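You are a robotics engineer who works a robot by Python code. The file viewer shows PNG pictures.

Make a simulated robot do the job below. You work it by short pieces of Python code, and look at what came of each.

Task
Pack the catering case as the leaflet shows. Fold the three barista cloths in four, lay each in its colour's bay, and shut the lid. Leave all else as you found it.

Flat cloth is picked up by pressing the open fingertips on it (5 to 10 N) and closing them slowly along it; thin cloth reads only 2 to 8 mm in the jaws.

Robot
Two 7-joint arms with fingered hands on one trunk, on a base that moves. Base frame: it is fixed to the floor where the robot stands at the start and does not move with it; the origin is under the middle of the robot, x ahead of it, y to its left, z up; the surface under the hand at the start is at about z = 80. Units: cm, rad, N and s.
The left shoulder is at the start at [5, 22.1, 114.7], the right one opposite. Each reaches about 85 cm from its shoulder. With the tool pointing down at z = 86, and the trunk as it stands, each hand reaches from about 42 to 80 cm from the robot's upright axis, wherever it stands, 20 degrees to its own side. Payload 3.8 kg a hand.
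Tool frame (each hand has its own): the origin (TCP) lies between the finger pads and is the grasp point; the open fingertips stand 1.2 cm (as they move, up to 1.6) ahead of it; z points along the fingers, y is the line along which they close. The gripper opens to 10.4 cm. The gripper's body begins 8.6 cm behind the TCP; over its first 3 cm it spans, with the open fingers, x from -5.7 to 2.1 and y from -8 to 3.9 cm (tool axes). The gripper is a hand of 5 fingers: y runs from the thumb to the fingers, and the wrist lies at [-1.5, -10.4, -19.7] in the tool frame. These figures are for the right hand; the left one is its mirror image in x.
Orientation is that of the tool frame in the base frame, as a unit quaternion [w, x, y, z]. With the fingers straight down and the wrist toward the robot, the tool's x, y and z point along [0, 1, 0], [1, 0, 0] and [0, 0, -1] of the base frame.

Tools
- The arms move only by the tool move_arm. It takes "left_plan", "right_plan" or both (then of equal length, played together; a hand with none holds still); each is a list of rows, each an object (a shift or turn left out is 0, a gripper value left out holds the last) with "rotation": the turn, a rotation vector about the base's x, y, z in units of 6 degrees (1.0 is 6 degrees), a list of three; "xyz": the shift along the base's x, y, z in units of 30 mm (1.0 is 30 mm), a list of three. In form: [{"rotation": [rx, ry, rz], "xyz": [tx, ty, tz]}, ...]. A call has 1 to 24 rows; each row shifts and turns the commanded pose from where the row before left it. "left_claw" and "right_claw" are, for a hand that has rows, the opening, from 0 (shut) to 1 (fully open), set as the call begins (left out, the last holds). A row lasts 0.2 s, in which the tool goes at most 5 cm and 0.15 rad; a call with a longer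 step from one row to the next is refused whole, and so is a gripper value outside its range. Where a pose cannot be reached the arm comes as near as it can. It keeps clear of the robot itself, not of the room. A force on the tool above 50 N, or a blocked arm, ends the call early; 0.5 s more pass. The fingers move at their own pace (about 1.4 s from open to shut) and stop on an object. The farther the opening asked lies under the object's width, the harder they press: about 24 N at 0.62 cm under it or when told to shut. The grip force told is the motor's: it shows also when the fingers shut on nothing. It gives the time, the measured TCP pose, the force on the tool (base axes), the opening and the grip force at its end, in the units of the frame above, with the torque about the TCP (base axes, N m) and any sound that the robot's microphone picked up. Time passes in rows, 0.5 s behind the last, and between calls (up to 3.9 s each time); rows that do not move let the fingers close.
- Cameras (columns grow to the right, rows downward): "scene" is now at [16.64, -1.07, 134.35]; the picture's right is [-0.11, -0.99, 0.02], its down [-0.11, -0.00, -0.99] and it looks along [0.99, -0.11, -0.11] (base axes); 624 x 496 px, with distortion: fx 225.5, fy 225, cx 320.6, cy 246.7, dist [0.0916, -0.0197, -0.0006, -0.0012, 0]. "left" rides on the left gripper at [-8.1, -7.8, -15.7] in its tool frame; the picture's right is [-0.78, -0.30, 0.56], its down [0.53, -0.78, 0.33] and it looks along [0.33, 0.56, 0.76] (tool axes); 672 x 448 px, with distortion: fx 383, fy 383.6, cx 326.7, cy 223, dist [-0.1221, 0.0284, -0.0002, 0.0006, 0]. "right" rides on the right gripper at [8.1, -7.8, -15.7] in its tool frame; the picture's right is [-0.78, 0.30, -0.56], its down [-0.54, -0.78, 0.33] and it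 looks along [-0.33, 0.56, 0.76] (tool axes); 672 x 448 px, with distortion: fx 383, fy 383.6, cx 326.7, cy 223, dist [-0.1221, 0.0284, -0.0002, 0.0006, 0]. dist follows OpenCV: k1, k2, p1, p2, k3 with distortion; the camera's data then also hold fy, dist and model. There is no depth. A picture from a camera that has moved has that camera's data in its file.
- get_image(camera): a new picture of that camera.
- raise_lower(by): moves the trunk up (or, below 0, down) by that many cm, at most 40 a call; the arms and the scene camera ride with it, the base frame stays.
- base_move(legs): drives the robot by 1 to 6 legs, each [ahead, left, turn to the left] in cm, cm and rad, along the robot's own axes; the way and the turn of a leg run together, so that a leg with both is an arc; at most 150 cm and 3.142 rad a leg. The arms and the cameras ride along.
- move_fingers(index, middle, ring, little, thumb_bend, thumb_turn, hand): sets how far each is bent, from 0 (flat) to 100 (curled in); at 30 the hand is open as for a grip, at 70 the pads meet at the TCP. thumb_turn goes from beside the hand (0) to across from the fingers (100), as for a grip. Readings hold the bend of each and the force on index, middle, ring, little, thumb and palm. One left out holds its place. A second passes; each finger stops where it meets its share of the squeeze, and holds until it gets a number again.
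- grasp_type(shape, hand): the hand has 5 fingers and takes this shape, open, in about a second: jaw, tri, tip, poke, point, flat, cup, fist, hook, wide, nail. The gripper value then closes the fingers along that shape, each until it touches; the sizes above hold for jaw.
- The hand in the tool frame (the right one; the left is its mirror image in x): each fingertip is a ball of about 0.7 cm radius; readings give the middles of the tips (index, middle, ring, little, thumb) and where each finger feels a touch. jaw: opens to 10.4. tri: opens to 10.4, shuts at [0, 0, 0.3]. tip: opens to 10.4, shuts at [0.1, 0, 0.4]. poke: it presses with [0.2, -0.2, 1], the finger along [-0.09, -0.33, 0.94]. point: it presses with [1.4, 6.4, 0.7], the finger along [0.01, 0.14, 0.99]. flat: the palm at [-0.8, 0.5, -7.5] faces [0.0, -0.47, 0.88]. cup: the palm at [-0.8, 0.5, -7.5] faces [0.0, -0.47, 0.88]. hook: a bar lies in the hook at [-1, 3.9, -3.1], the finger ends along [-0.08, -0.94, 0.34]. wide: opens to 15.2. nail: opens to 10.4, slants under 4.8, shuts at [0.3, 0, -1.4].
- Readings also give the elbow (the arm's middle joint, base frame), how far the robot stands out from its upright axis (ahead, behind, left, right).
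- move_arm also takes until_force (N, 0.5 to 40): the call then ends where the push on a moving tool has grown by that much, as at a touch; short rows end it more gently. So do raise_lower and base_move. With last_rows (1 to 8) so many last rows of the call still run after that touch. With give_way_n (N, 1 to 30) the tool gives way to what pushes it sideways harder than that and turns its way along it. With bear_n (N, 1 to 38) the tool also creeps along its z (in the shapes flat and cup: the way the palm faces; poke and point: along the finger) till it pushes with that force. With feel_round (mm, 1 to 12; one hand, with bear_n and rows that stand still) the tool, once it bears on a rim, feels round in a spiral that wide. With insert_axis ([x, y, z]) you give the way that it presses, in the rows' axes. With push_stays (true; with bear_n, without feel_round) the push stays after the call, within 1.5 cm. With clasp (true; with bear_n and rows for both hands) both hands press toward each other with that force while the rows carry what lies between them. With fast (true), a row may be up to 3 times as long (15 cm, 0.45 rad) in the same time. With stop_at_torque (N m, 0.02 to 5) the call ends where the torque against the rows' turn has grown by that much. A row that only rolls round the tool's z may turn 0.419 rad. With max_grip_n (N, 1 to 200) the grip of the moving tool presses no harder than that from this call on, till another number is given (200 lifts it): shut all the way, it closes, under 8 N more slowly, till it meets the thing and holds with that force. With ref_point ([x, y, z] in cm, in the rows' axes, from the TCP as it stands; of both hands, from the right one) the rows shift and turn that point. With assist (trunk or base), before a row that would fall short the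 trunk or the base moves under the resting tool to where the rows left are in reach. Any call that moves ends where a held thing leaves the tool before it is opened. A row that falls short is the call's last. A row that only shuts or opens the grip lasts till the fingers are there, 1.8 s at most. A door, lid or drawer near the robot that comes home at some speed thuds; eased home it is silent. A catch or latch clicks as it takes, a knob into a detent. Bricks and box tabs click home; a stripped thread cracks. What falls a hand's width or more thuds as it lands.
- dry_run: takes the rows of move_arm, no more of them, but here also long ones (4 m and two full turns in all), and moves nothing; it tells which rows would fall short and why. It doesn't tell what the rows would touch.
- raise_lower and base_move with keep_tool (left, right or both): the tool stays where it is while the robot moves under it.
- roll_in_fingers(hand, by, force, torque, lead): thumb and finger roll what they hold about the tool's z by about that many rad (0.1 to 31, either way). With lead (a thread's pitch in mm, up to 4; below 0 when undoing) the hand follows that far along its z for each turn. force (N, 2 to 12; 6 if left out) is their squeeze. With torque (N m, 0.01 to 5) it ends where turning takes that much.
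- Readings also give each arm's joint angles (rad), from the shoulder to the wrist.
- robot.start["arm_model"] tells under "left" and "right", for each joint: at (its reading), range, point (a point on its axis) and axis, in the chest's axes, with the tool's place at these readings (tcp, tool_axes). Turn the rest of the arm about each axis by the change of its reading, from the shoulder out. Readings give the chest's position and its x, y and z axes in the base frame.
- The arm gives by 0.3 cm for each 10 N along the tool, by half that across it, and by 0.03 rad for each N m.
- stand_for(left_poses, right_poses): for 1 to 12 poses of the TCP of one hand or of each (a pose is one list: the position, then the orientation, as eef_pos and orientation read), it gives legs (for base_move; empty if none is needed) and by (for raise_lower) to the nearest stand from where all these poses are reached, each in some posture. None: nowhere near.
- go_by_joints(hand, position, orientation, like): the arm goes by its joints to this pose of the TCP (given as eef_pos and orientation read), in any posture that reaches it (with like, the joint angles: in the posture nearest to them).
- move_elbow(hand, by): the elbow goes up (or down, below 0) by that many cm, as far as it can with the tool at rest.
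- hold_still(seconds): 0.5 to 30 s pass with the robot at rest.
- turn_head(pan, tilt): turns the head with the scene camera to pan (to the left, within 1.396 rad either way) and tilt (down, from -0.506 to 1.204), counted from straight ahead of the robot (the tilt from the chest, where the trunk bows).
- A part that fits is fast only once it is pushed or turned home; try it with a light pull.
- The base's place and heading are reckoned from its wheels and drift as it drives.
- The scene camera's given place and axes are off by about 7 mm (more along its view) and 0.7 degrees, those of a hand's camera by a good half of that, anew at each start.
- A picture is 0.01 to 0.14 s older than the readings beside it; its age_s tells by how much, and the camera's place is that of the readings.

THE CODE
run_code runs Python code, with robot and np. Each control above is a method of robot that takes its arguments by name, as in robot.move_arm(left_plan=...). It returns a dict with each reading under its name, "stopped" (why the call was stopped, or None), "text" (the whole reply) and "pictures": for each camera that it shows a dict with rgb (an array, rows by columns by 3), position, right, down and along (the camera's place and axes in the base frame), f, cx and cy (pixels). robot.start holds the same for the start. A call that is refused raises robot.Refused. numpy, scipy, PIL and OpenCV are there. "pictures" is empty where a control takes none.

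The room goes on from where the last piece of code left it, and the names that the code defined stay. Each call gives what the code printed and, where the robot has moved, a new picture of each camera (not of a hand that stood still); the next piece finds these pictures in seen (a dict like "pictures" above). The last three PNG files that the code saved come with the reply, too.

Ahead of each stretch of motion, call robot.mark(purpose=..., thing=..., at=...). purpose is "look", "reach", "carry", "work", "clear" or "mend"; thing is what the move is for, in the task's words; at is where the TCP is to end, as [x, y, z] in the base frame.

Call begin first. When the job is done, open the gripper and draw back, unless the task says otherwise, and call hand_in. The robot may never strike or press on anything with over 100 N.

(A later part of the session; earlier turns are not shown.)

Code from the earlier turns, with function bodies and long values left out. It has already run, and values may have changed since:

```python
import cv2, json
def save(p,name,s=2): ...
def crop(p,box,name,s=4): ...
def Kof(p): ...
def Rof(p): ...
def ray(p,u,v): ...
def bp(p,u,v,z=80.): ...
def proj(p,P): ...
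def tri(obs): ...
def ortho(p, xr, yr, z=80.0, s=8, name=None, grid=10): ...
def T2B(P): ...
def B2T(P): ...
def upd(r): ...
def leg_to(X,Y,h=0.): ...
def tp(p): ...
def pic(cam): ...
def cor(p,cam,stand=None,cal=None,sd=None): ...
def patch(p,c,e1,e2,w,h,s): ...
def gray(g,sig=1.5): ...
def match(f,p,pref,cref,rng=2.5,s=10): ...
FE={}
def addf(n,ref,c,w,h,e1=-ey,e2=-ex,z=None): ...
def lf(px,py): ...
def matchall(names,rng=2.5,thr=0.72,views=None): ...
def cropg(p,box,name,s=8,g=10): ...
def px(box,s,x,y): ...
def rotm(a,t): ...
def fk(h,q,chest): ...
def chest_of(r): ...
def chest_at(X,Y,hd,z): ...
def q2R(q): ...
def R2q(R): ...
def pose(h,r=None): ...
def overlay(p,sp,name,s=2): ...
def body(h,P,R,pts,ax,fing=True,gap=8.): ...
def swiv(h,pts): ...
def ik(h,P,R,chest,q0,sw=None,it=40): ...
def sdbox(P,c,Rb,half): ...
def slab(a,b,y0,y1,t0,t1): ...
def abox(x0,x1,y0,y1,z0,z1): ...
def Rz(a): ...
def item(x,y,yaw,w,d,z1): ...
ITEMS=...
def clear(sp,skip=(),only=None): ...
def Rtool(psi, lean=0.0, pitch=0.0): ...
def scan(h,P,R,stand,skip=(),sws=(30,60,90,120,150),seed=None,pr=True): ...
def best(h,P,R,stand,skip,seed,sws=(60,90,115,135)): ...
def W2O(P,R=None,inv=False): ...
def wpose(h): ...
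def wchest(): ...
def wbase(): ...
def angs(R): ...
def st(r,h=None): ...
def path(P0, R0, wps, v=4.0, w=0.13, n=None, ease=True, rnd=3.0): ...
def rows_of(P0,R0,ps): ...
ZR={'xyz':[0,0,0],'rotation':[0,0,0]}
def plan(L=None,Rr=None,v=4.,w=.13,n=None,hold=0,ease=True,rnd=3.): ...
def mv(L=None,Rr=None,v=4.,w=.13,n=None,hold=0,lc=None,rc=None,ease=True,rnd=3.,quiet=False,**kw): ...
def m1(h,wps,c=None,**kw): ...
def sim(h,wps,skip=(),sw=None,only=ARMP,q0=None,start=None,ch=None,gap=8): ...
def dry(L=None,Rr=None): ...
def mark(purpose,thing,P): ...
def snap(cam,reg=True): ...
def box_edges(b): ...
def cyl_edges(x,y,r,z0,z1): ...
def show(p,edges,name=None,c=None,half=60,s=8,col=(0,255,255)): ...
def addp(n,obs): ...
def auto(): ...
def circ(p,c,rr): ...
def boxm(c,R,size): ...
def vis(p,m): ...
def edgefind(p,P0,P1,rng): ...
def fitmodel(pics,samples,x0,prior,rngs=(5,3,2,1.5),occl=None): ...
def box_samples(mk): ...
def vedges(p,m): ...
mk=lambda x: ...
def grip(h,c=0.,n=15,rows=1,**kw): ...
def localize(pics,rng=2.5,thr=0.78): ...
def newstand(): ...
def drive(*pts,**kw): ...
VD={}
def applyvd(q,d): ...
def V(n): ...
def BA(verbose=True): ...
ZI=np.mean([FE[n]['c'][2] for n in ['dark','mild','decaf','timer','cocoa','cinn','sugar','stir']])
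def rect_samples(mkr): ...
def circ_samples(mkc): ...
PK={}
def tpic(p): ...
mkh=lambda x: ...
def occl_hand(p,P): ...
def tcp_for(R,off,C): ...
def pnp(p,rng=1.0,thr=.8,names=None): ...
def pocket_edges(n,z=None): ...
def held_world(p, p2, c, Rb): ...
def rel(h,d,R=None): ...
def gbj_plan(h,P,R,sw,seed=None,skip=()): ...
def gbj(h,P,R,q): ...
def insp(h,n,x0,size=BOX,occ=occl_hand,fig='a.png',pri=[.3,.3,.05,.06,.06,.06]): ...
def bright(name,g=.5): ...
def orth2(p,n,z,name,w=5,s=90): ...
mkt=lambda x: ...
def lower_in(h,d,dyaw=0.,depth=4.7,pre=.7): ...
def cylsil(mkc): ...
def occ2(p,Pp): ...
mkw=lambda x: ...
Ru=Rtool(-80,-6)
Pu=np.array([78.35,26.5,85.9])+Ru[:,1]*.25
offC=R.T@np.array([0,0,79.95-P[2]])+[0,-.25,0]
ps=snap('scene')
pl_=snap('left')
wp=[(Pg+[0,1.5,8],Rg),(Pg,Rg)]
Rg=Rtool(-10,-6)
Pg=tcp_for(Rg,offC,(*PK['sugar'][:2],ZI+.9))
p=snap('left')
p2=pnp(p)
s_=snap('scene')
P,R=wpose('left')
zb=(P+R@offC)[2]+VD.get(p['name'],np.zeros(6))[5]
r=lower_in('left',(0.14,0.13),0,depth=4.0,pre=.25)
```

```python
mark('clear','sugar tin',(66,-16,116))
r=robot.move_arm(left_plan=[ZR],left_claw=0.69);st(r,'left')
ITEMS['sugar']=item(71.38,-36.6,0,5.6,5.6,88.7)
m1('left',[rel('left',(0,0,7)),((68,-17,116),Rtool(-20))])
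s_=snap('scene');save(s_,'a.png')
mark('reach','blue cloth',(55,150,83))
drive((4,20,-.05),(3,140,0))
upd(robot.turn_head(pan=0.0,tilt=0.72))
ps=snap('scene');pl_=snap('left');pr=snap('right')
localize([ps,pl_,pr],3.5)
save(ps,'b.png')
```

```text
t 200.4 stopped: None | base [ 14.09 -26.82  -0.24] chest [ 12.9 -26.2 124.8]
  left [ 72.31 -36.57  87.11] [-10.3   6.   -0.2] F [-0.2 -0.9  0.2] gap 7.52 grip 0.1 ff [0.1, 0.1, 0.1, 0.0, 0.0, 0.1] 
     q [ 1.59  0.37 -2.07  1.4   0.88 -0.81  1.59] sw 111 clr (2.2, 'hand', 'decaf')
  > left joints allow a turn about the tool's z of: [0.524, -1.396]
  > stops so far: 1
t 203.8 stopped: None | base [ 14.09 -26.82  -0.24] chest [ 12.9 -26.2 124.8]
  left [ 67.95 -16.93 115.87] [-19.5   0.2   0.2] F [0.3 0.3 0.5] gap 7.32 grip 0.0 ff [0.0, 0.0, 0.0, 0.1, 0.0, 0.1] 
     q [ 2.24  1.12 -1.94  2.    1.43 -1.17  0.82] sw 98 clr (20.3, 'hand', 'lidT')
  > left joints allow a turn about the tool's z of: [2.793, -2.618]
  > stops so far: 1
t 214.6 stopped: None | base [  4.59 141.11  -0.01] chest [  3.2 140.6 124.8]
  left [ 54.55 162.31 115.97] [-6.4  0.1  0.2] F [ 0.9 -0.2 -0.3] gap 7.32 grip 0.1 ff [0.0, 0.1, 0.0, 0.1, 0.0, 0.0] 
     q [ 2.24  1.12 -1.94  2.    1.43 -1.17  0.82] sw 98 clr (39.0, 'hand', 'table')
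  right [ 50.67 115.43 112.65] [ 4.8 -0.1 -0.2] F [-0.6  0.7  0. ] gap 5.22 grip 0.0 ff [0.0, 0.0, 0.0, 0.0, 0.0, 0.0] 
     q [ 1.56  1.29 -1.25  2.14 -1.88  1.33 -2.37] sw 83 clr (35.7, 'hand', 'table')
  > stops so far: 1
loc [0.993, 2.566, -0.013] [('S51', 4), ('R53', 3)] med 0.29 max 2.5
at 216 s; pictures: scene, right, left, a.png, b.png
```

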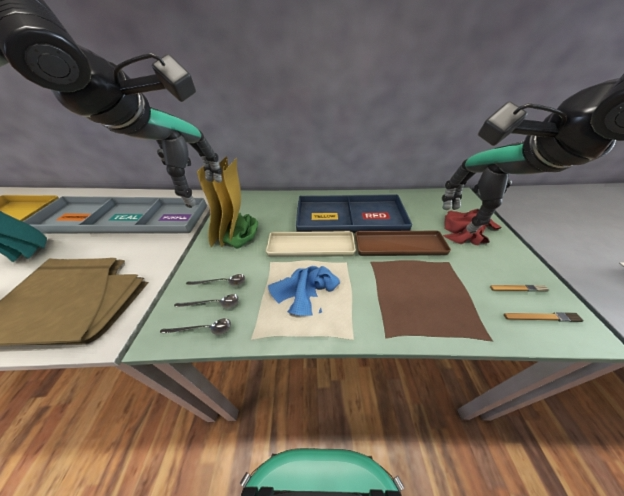

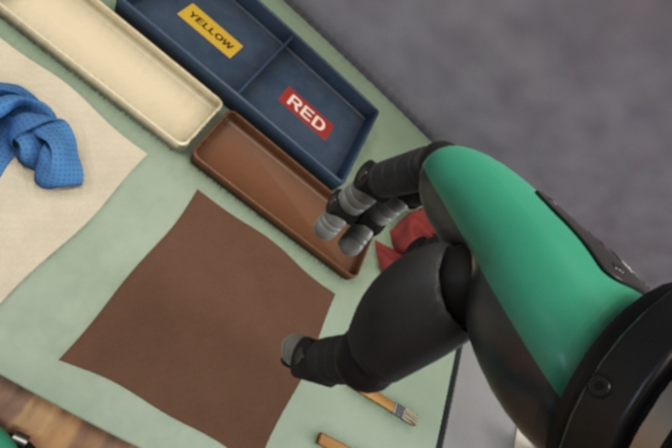

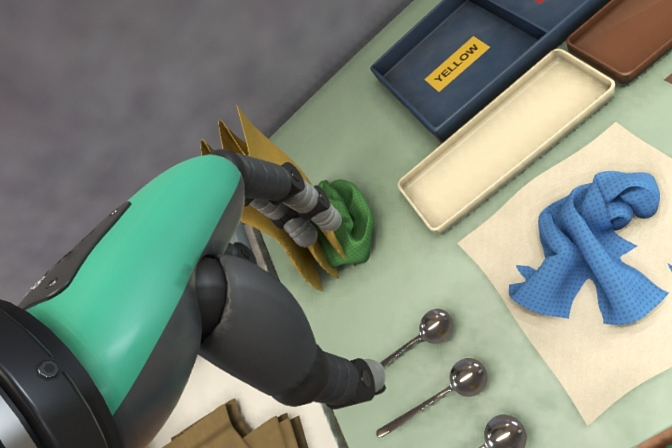

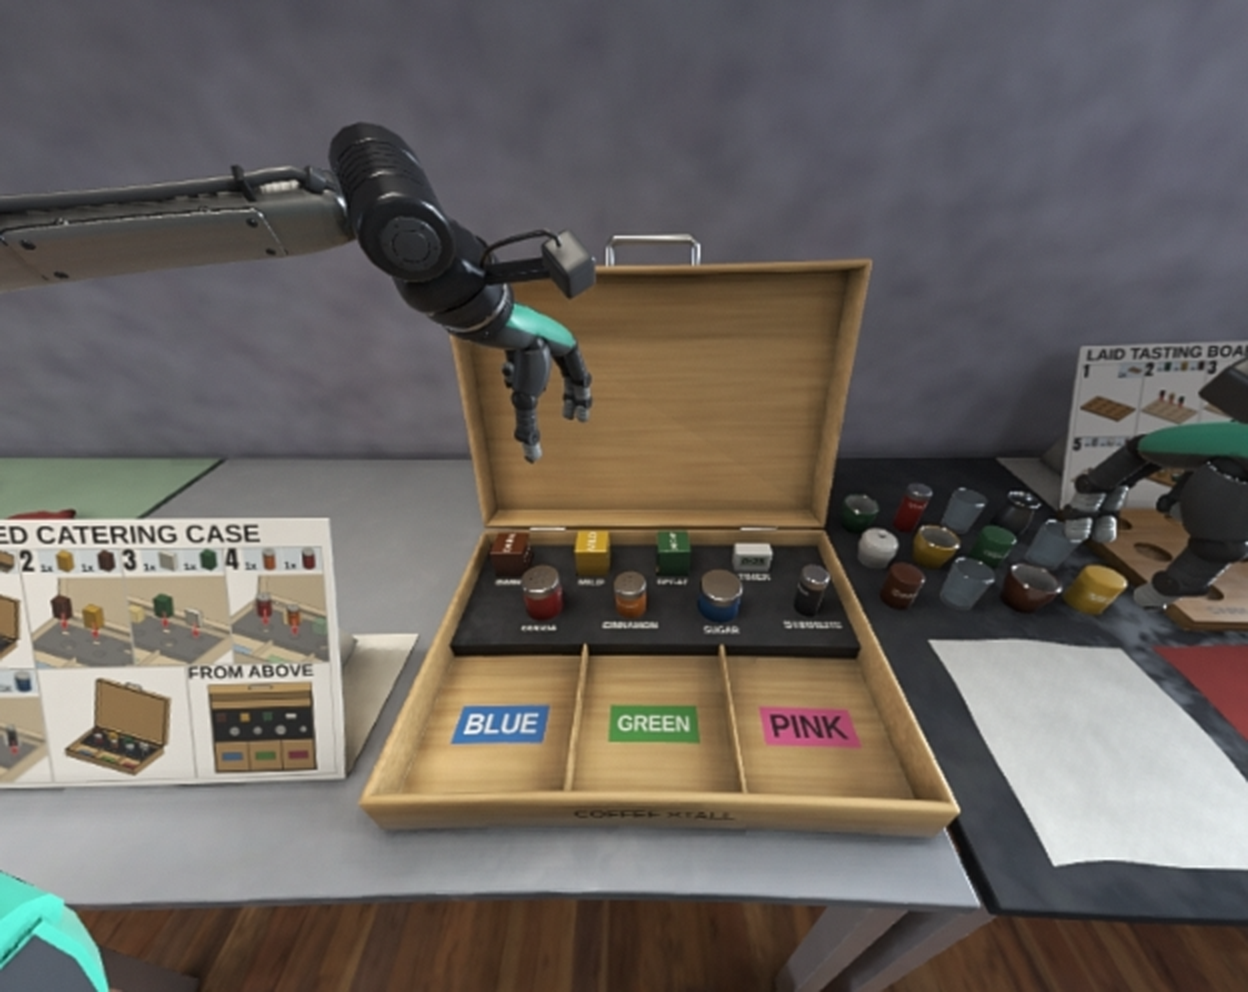

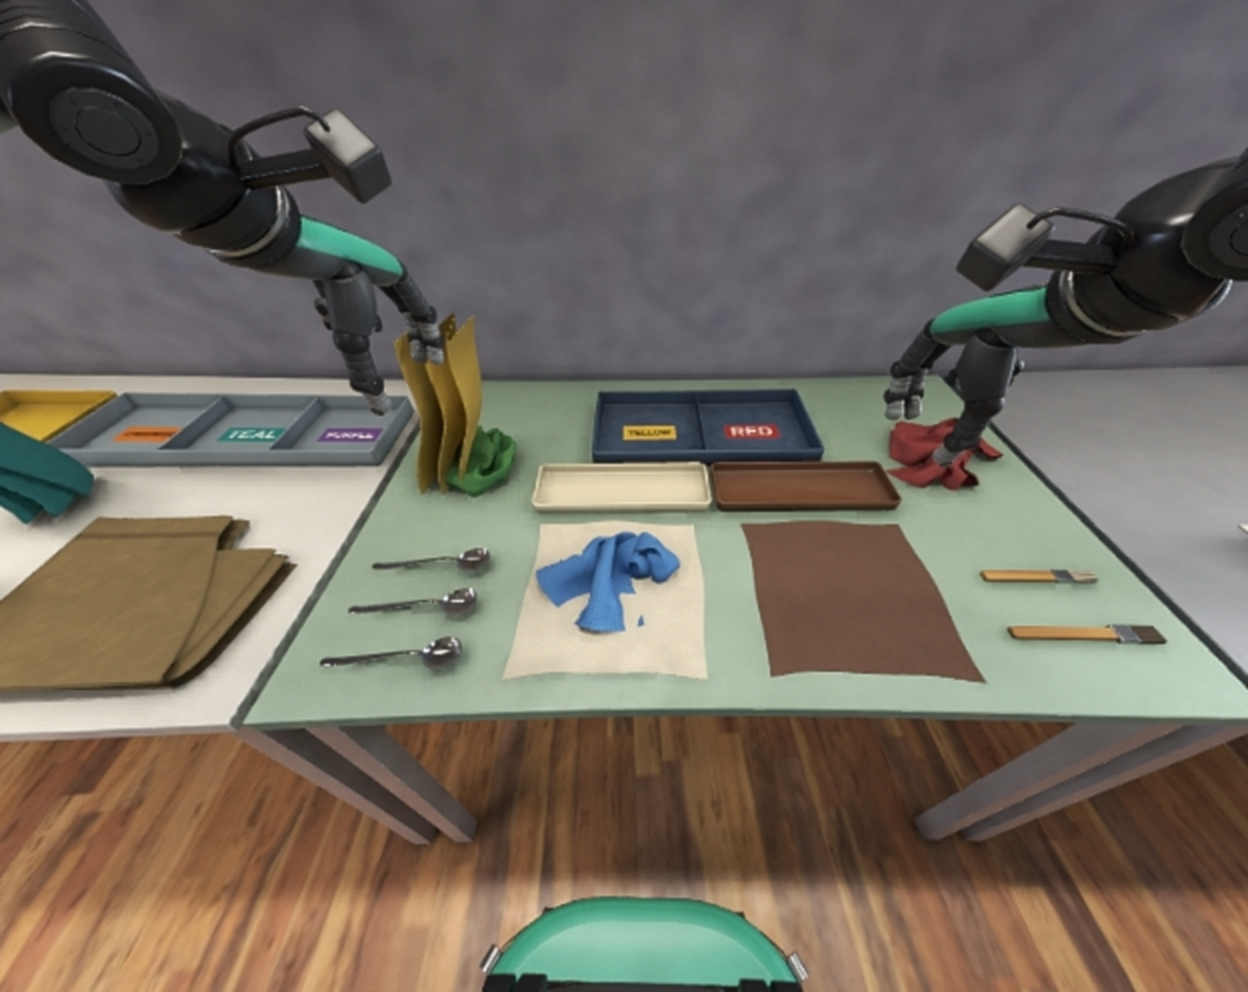

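```python
LB=V(pl_['name']);SB=V(ps['name']);RB=V(pr['name'])
cropg(LB,(490,140,672,350),'a.png',5)
ortho(SB,(36,100),(125,195),80.5,15,'b.png',grid=5)
ortho(LB,(40,75),(132,167),81,28,'c.png',grid=5);
```

```text
at 216 s; pictures: a.png, b.png, c.png
```

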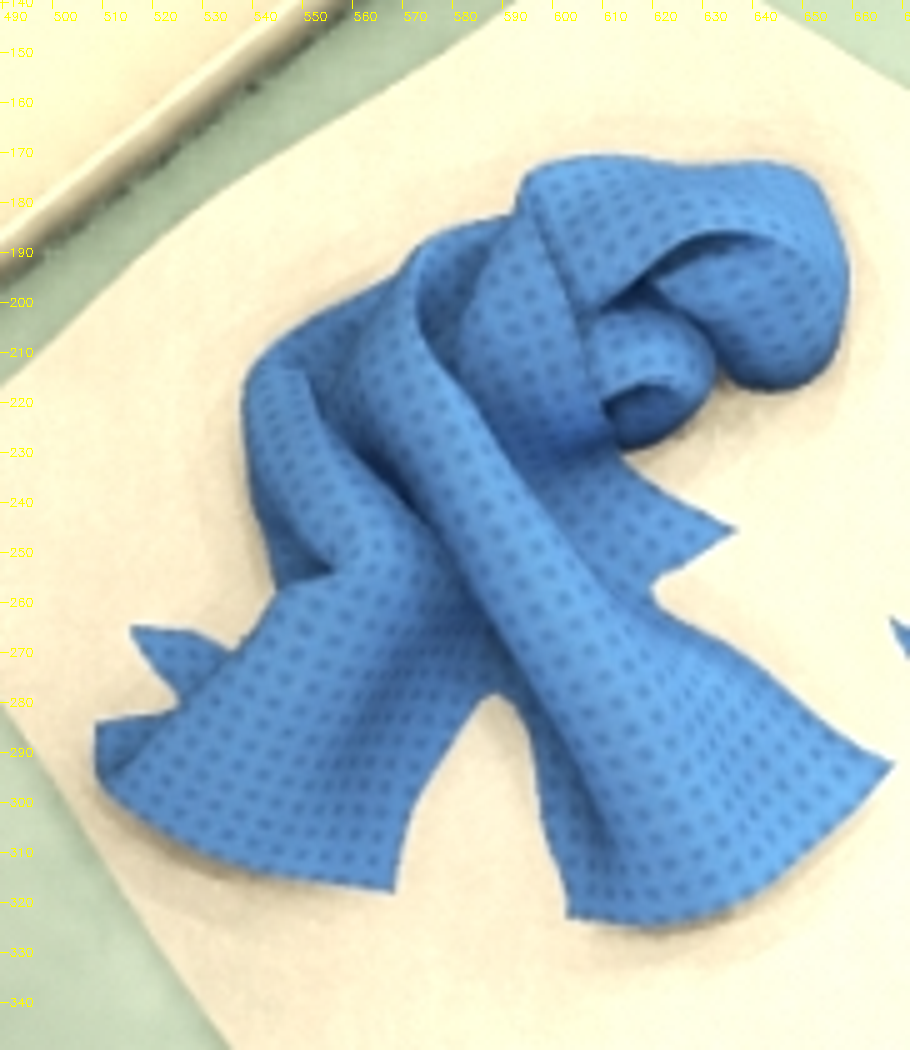

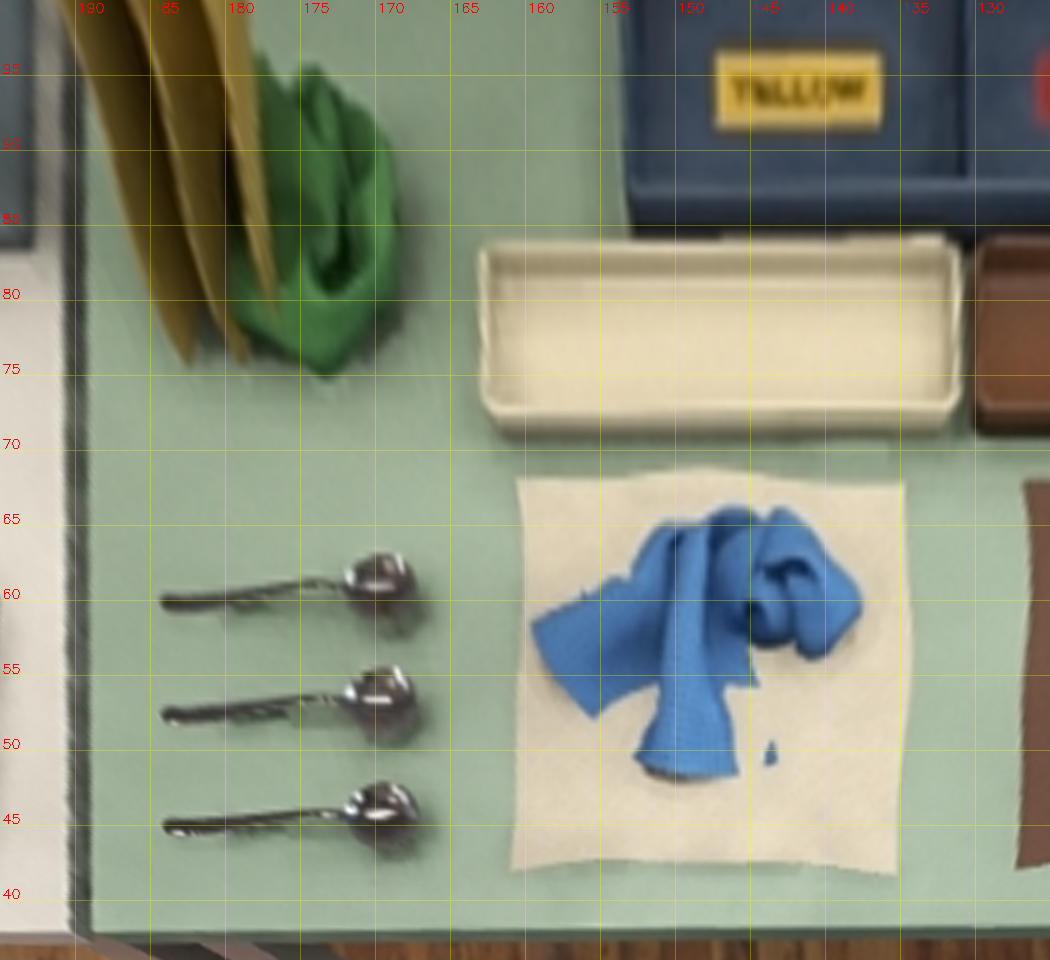

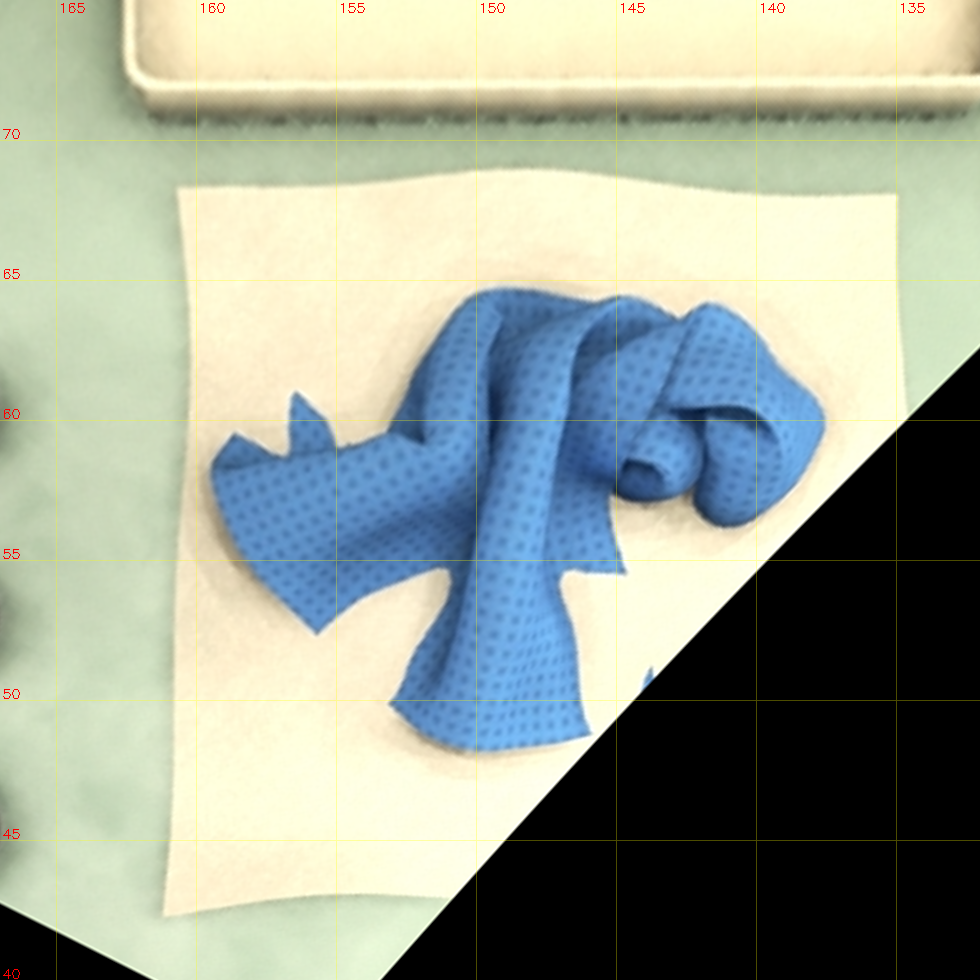

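```python
for n,c,w,h in [('spoon1',(60.8,169.5,81.5),8,6),('spoon2',(53,169.5,81.5),8,6),('creamc1',(68.2,160.6,80.2),6,4),('creamc2',(68.1,135,80.2),6,4),('creamc3',(42.2,161,80.2),6,5),('brownc3',(68,126.8,80.2),6,4),('brownc4',(42.2,127.3,80.2),6,5),('trayc',(72.5,162,82),6,5)]:
    addf(n,SB['name'],np.array(c,float),w,h)
matchall(['creamc1','creamc2','creamc3','brownc3','brownc4','trayc'],2.0,.85,[LB['name'],RB['name'],'s2','s1','S3','tL'])
matchall(['YEL','RED','br1','br2','brownc2'],2.0,.8,[LB['name'],RB['name'],SB['name']])
BA()
LB=V(LB['name']);SB=V(SB['name']);RB=V(RB['name'])
for n in ['creamc1','creamc2','creamc3','brownc3','brownc4','trayc','br1','br2','YEL','RED','dark','blue']: print(n,FE[n]['c'],len(FE[n]['obs']))
print(wbase())
Rb_=Rtool(-85);Pb=np.array([52.3,149.3,81.8])
mark('reach','blue cloth',Pb)
m1('left',[(Pb+[0,1,9],Rb_)],c=0.7)
LB2=snap('left')
```

```text
s0:0.04(0.02,0.05) tL:0.17(0.03,0.02) tR:0.08(0.02,0.02) tC:0.06(0.01,0.03) tLL:0.37(0.04,0.03) tRR:0.02(0.00,0.01) l0:0.09(0.13,0.11) r0:0.07(0.06,0.08) s1:0.07(0.01,0.03) l1:0.10(0.10,0.06) r1:0.11(0.08,0.09) s2:0.08(0.01,0.05) s3:0.06(0.02,0.02) R1:0.06(0.05,0.02) S3:0.08(0.02,0.02) R4:0.03(0.04,0.05) S5:0.08(0.01,0.01) S8:0.08(0.00,0.02) R9:0.07(0.07,0.06) L10:0.12(0.13,0.10) R12:0.06(0.07,0.12) L13:0.04(0.05,0.07) L15:0.05(0.05,0.09) L16:0.07(0.08,0.14) L17:0.14(0.02,0.07) R19:0.09(0.09,0.16) S20:0.11(0.01,0.00) R21:0.10(0.08,0.06) L22:0.07(0.08,0.06) S25:0.08(0.01,0.01) L26:0.10(0.08,0.09) L27:0.02(0.03,0.05) S29:0.06(0.01,0.02) L30:0.03(0.04,0.04) L33:0.13(0.09,0.14) L36:0.20(0.09,0.11) S39:0.13(0.01,0.02) L40:0.14(0.04,0.09) L41:0.03(0.03,0.05) S43:0.04(0.01,0.01) L44:0.08(0.07,0.05) S46:0.08(0.00,0.02) L47:0.11(0.03,0.06) L48:0.14(0.05,0.07) S51:0.08(0.01,0.02) L52:0.06(0.06,0.05)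 R53:0.17(0.07,0.08)
scene [ 0.23 -0.84 -0.55] [ 0.2  -0.21  1.05] +- [0.03 0.03 0.02] [0.04 0.05 0.04]
left [-0.24 -0.23  0.08] [-0.16 -0.06 -0.04] +- [0.07 0.07 0.05] [0.05 0.05 0.07]
right [ 0.19  0.02 -0.52] [-0.15  0.52  0.13] +- [0.08 0.07 0.06] [0.05 0.06 0.07]
7 [0.252, 0.101, -0.004]
8 [0.293, -0.66, -0.004]
9 [0.727, 2.47, -0.008]
creamc1 [ 68.1  160.84  80.13] 2
creamc2 [ 68.11 135.2   80.11] 7
creamc3 [ 42.2 161.   80.2] 1
brownc3 [ 68.28 126.89  79.93] 6
brownc4 [ 42.26 127.29  79.94] 6
trayc [ 72.43 162.25  81.93] 2
br1 [58.13 82.   80.62] 10
br2 [49.27 80.98 80.4 ] 8
YEL [ 94.55 142.66  80.55] 6
RED [ 94.93 121.72  80.5 ] 11
dark [75.76 -4.07 83.9 ] 20
blue [55.29 -8.33 81.06] 16
(np.float64(4.233940056699984), np.float64(144.09038864369512), np.float64(-0.016247005422745913))
t 218.7 stopped: None | base [  4.24 144.1   -0.02] chest [  2.8 143.7 124.8]
  left [ 52.18 150.3   90.75] [-85.1   0.1  -0.1] F [ 0.3 -0.7  0. ] gap 7.42 grip 0.0 ff [0.0, 0.0, 0.0, 0.0, 0.1, 0.0] 
     q [ 1.51  0.73 -1.83  1.56  2.01 -0.76 -0.91] sw 99 clr (13.7, 'hand', 'table')
  > left joints allow a turn about the tool's z of: [2.269, -0.349]
  > stops so far: 1
at 219 s; pictures: scene, left
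```

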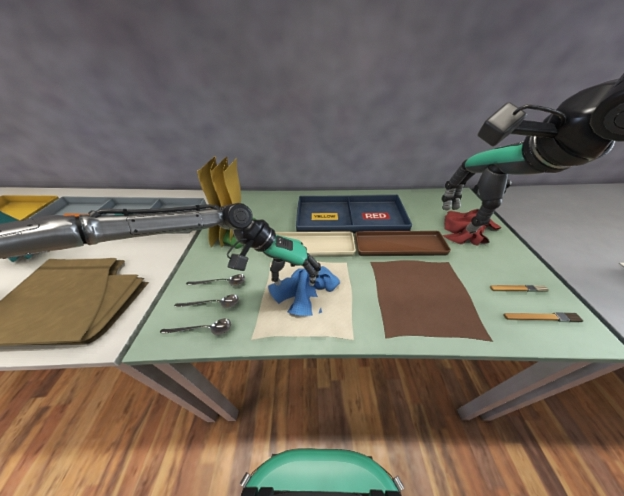

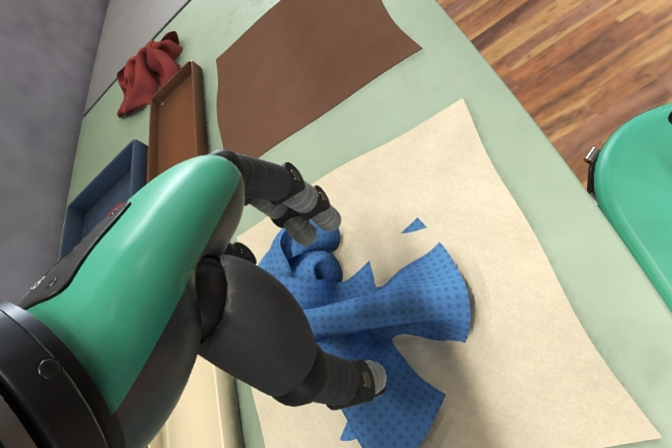

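```python
def sweep(pa,pb,xr,yr,zs,s=10,win=1.0):
    best=None
    for z in zs:
        a=cv2.cvtColor(ortho(pa,xr,yr,z,s,None,0),cv2.COLOR_RGB2GRAY).astype(np.float32);b=cv2.cvtColor(ortho(pb,xr,yr,z,s,None,0),cv2.COLOR_RGB2GRAY).astype(np.float32)
        G=lambda x,k=win*s*.6:cv2.GaussianBlur(x,(0,0),k)
        a=G(a,1.)-G(a,s*.6);b=G(b,1.2)-G(b,s*.6)
        c=G(a*b)/np.sqrt(G(a*a)*G(b*b)+1e-3)
        if best is None: best=c;Z=np.full(c.shape,z)
        else: m=c>best;best[m]=c[m];Z[m]=z
    return Z,best
Z,Q=sweep(LB,LB2,(46,60),(143,156),np.arange(79.6,84.5,.1))
np.set_printoptions(linewidth=200,precision=1)
print('Y',np.arange(155.5,143,-1))
for i in range(5,140,10): print(60-i/10,np.where(Q[i,5::10]>.6,Z[i,5::10]-80,np.nan))
np.set_printoptions(precision=2)
ortho(LB2,(44,62),(140,158),81.7,45,'a.png',grid=1);
```

```text
Y [155.5 154.5 153.5 152.5 151.5 150.5 149.5 148.5 147.5 146.5 145.5 144.5 143.5]
59.5 [nan nan nan nan nan nan nan nan nan nan nan 3.8 3.9]
58.5 [ nan  nan  nan  nan  nan -0.3 -0.4  nan  nan  nan  3.3  3.6  3.7]
57.5 [ nan  nan  nan  nan  nan  1.3  0.9  4.4  4.   nan  0.1 -0.1 -0.3]
56.5 [ nan  nan  nan  nan  3.3  3.   4.5  4.5  4.2  nan  0.1 -0.  -0.1]
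55.5 [-0.4  nan  nan  nan  4.1  3.8  4.5  4.5  nan -0.1  0.2  0.2  0.1]
54.5 [-0.4 -0.4 -0.4 -0.4 -0.4  0.2  nan  nan  nan -0.  -0.2  0.1  0.2]
53.5 [-0.4 -0.4 -0.4 -0.4 -0.4  0.6  nan  nan  0.7  0.3 -0.1 -0.1 -0. ]
52.5 [-0.4 -0.4 -0.4 -0.  -0.4 -0.4  nan  nan  0.7  0.5  0.4 -0.4  nan]
51.5 [-0.3  nan  2.8  1.7 -0.  -0.4  nan  nan  0.7  0.6  0.4 -0.4 -0.4]
50.5 [ nan  nan  4.5  3.2  0.2 -0.4  nan  nan  0.7  0.6  0.4 -0.4 -0.4]
49.5 [ nan -0.4 -0.4 -0.4 -0.4 -0.4  nan  nan  0.5  0.6  nan  nan  nan]
48.5 [ 1.2  0.2 -0.2 -0.4 -0.4 -0.4 -0.4 -0.4 -0.4  nan  nan  nan  nan]
47.5 [-0.4  0.4 -0.2 -0.3 -0.3 -0.4 -0.4 -0.4  nan  nan  nan  nan  nan]
46.5 [ 2.7  3.5  0.7 -0.3 -0.3 -0.4 -0.4  nan  nan  nan  nan  nan  nan]
at 219 s; pictures: a.png
```

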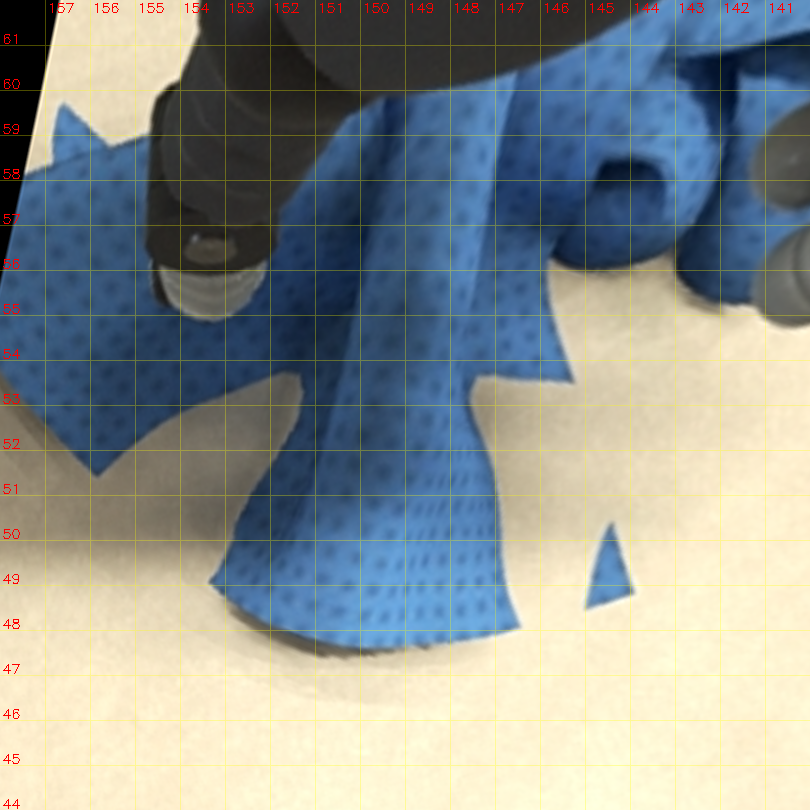

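```python
Pb=np.array([54.0,149.2,81.75]);Rb_=Rtool(-92)
m1('left',[(Pb+[0,0,3],Rb_),(Pb,Rb_)],c=0.6,v=2.,until_force=6)
r=grip('left',n=20)
mark('carry','blue cloth',Pb+[0,0,8])
r=m1('left',[rel('left',(0,0,8))],v=2.)
print(r['left_fingertips'])
```

```text
t 222.9 stopped: None | base [  4.24 144.1   -0.02] chest [  2.8 143.7 124.8]
  left [ 54.08 149.1   81.69] [-92.1   0.1   0.2] F [ 0.  -0.2  0.4] gap 6.36 grip 0.0 ff [0.0, 0.0, 0.1, 0.1, 0.0, 0.0] 
     q [ 1.3   0.53 -1.78  1.2   2.13 -0.8  -1.27] sw 98 clr (4.8, 'hand', 'table')
  > left joints allow a turn about the tool's z of: [0.873, -0.349]
  > stops so far: 1
t 225.4 stopped: None | base [  4.24 144.1   -0.02] chest [  2.7 143.7 124.8]
  left [ 54.07 149.07  81.66] [-92.1   0.1   0.2] F [1.  1.6 0. ] gap 0.0 grip 6.4 ff [0.1, 0.1, 0.1, 0.0, 0.0, 0.0] 
     q [ 1.3   0.53 -1.78  1.2   2.12 -0.8  -1.27] sw 98 clr (4.6, 'hand', 'table')
  > left joints allow a turn about the tool's z of: [0.873, -0.349]
  > stops so far: 1
  tips [[-1.02, 0.27, 0.38], [0.83, 0.53, 0.61], [2.55, -0.69, -5.46], [3.7, -0.83, -6.14], [0.08, -1.17, 0.47]]
t 227.4 stopped: None | base [  4.24 144.1   -0.02] chest [  2.7 143.7 124.8]
  left [ 54.18 149.11  89.82] [-92.1   0.1   0.2] F [-0.1 28.6  2.1] gap 0.0 grip 19.7 ff [0.0, 0.0, 0.1, 0.1, 0.0, 0.0] 
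     q [ 1.47  0.62 -1.78  1.38  2.11 -0.87 -1.11] sw 98 clr (13.0, 'hand', 'table')
  > left joints allow a turn about the tool's z of: [1.92, -0.524]
  > stops so far: 1
[[-0.65, -0.05, 0.28], [0.68, 0.42, 0.51], [2.5, -0.47, -6.66], [3.73, -0.5, -6.98], [0.42, -1.08, 0.39]]
at 228 s; pictures: scene, left
```

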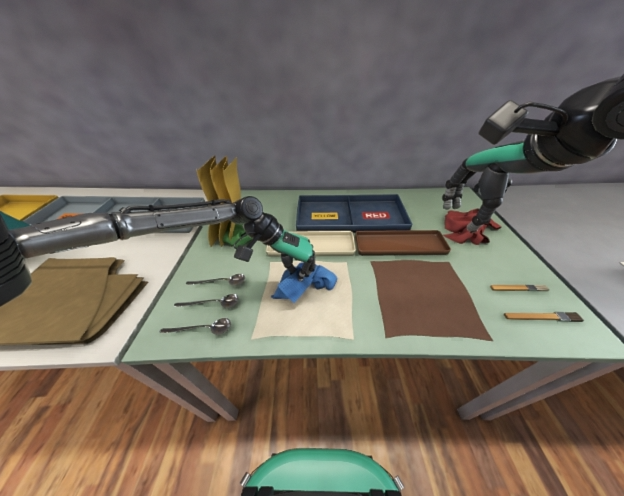

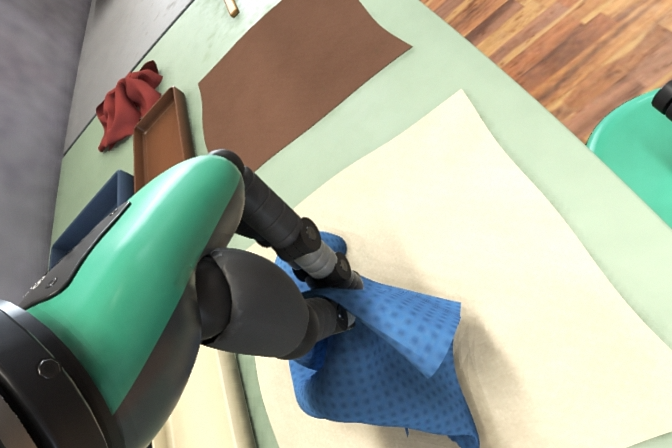

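```python
r=st(robot.hold_still(seconds=1.0),'left');print(r['text'])
p=snap('left');cropg(p,(250,200,500,448),'a.png',4,20);
```

```text
t 233.4 stopped: None | base [  4.24 144.1   -0.02] chest [  2.7 143.7 124.8]
  left [ 54.19 149.1   89.81] [-92.1   0.1   0.2] F [0.1 0.2 0.9] gap 0.0 grip 20.3 ff [0.0, 0.1, 0.0, 0.0, 0.0, 0.1] 
     q [ 1.46  0.62 -1.78  1.38  2.11 -0.87 -1.11] sw 98 clr (12.9, 'hand', 'table')
  > stops so far: 1
clock: 233.4
left_eef_pos: [10.86, 156.07, 89.81]
left_orientation: [0.002, 0.992, 0.125, -0.001]
left_force: [0.0, 0.2, 0.9]
left_mean force: [0.02, 0.03, -0.17]
left_torque: [0.01, 0.0, 0.01]
left_finger_gap: 0.0
left_grip_force: 20.3
left_shape: tri
left_bend: [71.0, 70.0, 100.0, 100.0, 70.0, 100.0]
left_finger forces: [0.0, 0.1, 0.0, 0.0, 0.0, 0.1]
left_fingertips: [[-0.65, -0.05, 0.28], [0.68, 0.42, 0.51], [2.5, -0.47, -6.66], [3.73, -0.5, -6.98], [0.42, -1.08, 0.39]]
left_joint angles: [1.464, 0.616, -1.778, 1.377, 2.108, -0.869, -1.114]
left_elbow: [-18.75, 179.38, 120.04]
right_eef_pos: [15.76, 125.53, 112.72]
right_orientation: [-0.002, 0.566, 0.824, -0.001]
right_force: [0.9, 0.5, 0.2]
right_mean force: [-0.15, -0.26, 0.02]
right_torque: [0.03, 0.01, -0.01]
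right_finger_gap: 5.22
right_grip_force: 0.1
right_shape: tri
right_bend: [50.0, 50.0, 95.0, 96.0, 50.0, 100.0]
right_finger forces: [0.1, 0.0, 0.0, 0.0, 0.1, 0.0]
right_fingertips: [[0.9, 3.16, 0.35], [-0.95, 3.34, 0.43], [-2.45, -0.73, -5.51], [-3.7, -0.85, -6.17], [0.02, -3.45, 0.37]]
right_joint angles: [1.562, 1.292, -1.253, 2.142, -1.881, 1.328, -2.372]
right_elbow: [-9.4, 92.63, 125.0]
trunk travel left (down, up): [-31.9, 13.7]
robot x, y, heading: [-35.63, 137.12, 0.271]
stands out: [56.6, 38.1, 44.0, 56.5]
chest position: [-37.0, 136.3, 124.81]
chest axes: [[0.9621, 0.2675, -0.0521], [-0.2679, 0.9635, 0.0], [0.0502, 0.0139, 0.9986]]
head pan, tilt: [0.0, 0.721]
stops so far: 1
at 234 s; pictures: scene, a.png
```

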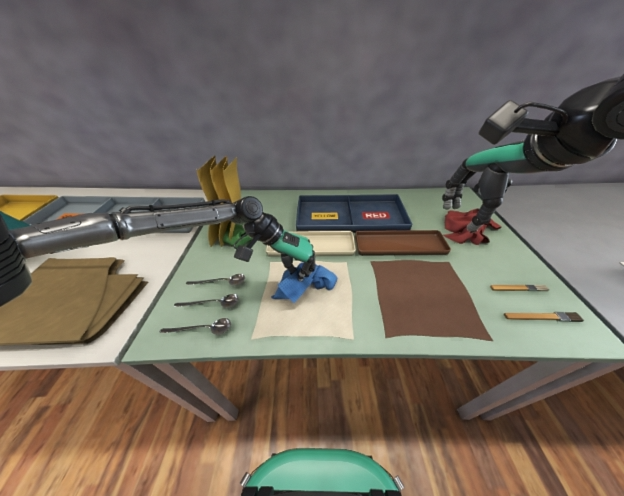

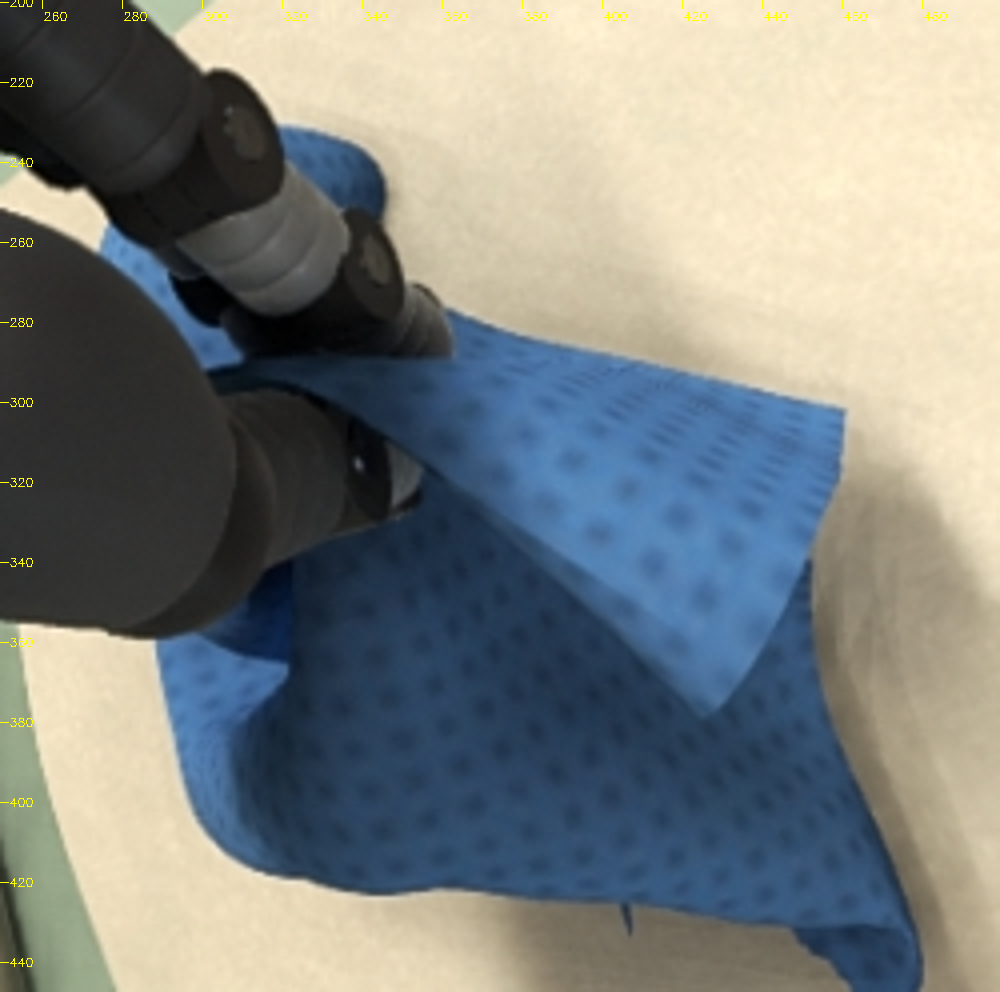

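```python
mark('carry','blue cloth',(52,148,121))
r=m1('left',[((53,148,121),Rtool(-75))],v=3.)
upd(robot.turn_head(pan=0.0,tilt=0.5))
ps=snap('scene',False);pr=snap('right',False)
cropg(ps,(230,130,400,360),'a.png',5);
```

```text
t 238.0 stopped: None | base [  4.25 144.1   -0.02] chest [  2.7 143.7 124.8]
  left [ 52.92 148.06 120.9 ] [-74.9  -0.1  -0.1] F [-0.9  0.4  0.3] gap 0.0 grip 20.3 ff [0.1, 0.0, 0.0, 0.0, 0.1, 0.1] 
     q [ 2.05  0.7  -1.68  1.58  2.16 -1.15 -0.44] sw 98 clr (44.1, 'hand', 'table')
  > left joints allow a turn about the tool's z of: [1.396, -3.316]
  > stops so far: 1
at 240 s; pictures: scene, left, a.png
```

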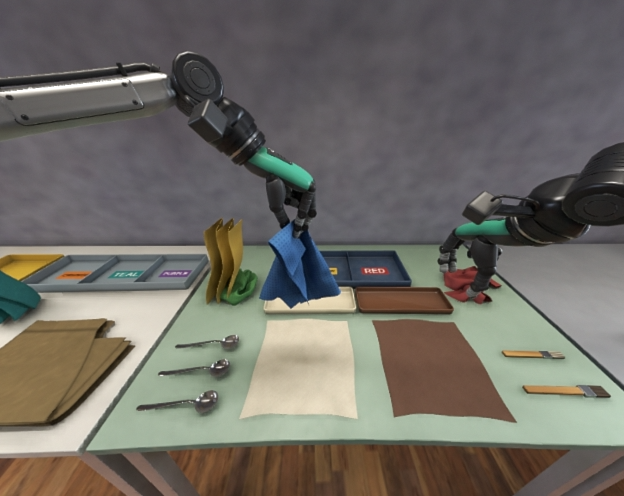

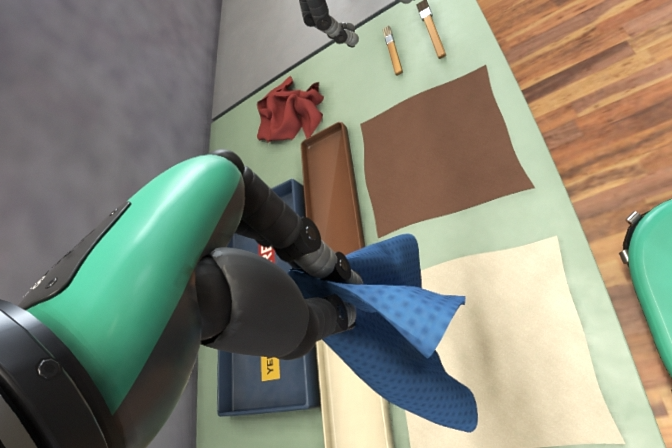

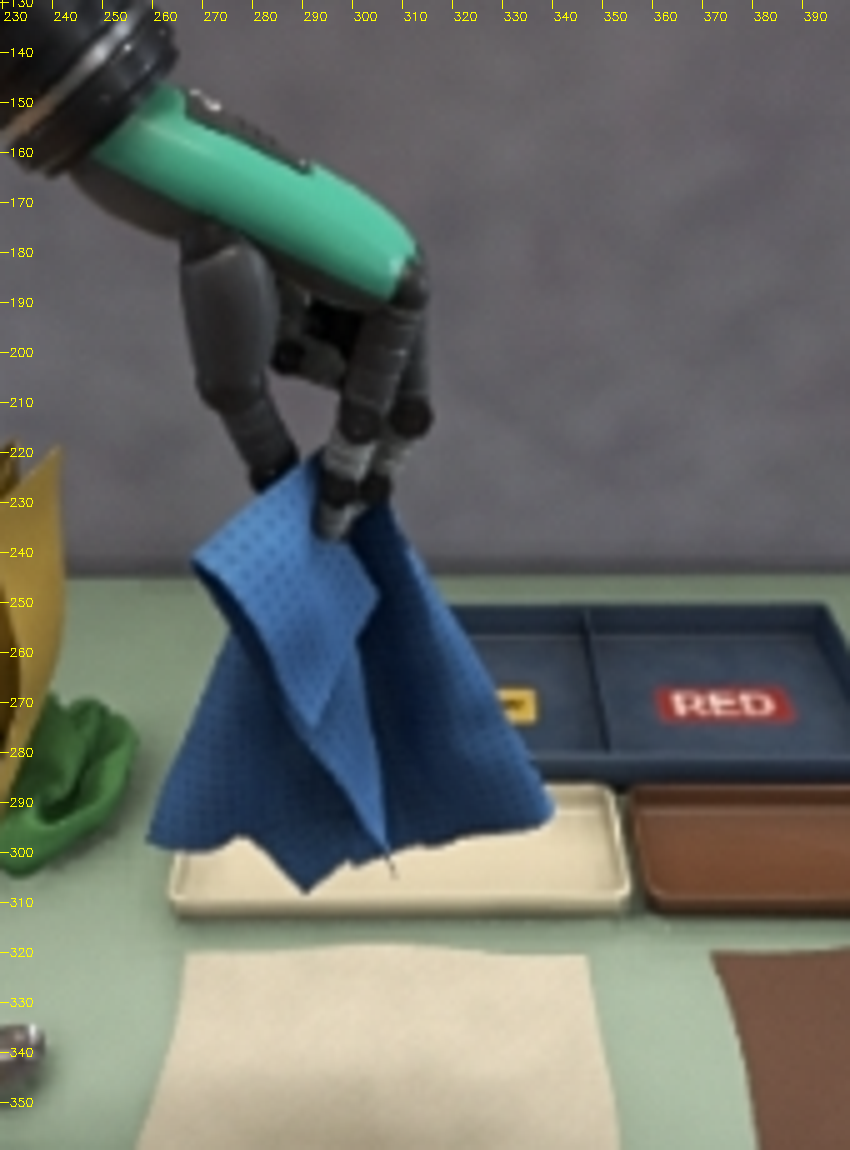

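```python
pl_=snap('left',False)
cropg(pl_,(280,220,500,448),'a.png',4,20)
cropg(ps,(250,210,350,320),'b.png',9);bright('b.png',.7)
def epi(pa,uv,pb,zs):
    return [(z,np.round(bp(pa,*uv,z),1),np.round(proj(pb,bp(pa,*uv,z))[0],0)) for z in zs]
for uv in [(268,241),(305,249),(291.5,275),(308.5,305),(291,308),(259,298),(340,292)]:
    print(uv,[ (z,list(b),list(c)) for z,b,c in epi(ps,uv,pl_,[118,115,112,108,104,100])] if 0 else '')
    d=ray(ps,*uv)
    for X in(42,46,50,54,58,62):
        Pq=ps['position']+d*(X-ps['position'][0])/d[0];print('    ',Pq,proj(pl_,Pq)[0])
```

```text
(268, 241) 
     [ 42.   149.93 125.07] [595.08 234.28]
     [ 46.   151.01 122.75] [483.   316.34]
     [ 50.   152.09 120.43] [409.58 366.85]
     [ 54.   153.17 118.12] [359.49 399.86]
     [ 58.   154.25 115.8 ] [323.72 422.75]
     [ 62.   155.33 113.49] [297.1  439.42]
(305, 249) 
     [ 42.   145.33 123.88] [544.51 126.51]
     [ 46.   145.66 121.38] [459.75 199.48]
     [ 50.   146.   118.87] [401.85 248.33]
     [ 54.   146.33 116.36] [360.81 282.46]
     [ 58.   146.66 113.85] [330.59 307.32]
     [ 62.   147.   111.35] [307.58 326.1 ]
(291.5, 275) 
     [ 42.   147.34 119.62] [571.9  217.97]
     [ 46.   148.01 116.42] [497.42 274.94]
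     [ 50.   148.67 113.22] [445.83 312.98]
     [ 54.   149.33 110.02] [408.64 339.68]
     [ 58.   149.99 106.82] [380.82 359.27]
     [ 62.   150.65 103.62] [359.34 374.17]
(308.5, 305) 
     [ 42.   145.14 113.85] [563.08 217.82]
     [ 46.   145.44 109.72] [507.42 260.8 ]
     [ 50.   145.75 105.59] [467.89 290.53]
     [ 54.   146.05 101.45] [438.66 312.07]
     [ 58.   146.36  97.32] [416.31 328.31]
     [ 62.   146.66  93.19] [398.71 340.94]
(291, 308) 
     [ 42.   147.82 113.23] [580.07 265.08]
     [ 46.   148.56 109.  ] [521.8 306.9]
     [ 50.   149.3  104.76] [480.6  335.46]
     [ 54.   150.04 100.53] [450.24 355.95]
     [ 58.   150.78  96.3 ] [427.07 371.29]
     [ 62.   151.52  92.06] [408.88 383.14]
(259, 298) 
     [ 42.   152.38 115.34] [611.56 346.75]
     [ 46.   153.86 111.44] [539.99 390.96]
     [ 50.   155.34 107.55] [490.47 419.91]
     [ 54.   156.81 103.66] [454.58 440.01]
     [ 58.   158.29  99.76] [427.56 454.66]
     [ 62.   159.77  95.87] [406.57 465.77]
(340, 292) 
     [ 42.   140.48 116.48] [530.17 128.66]
     [ 46.   140.03 112.78] [476.42 175.44]
     [ 50.   139.58 109.07] [438.11 208.39]
     [ 54.   139.13 105.36] [409.73 232.59]
     [ 58.   138.68 101.65] [388.   250.99]
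     [ 62.   138.23  97.95] [370.89 265.41]
at 240 s; pictures: a.png, b.png
```

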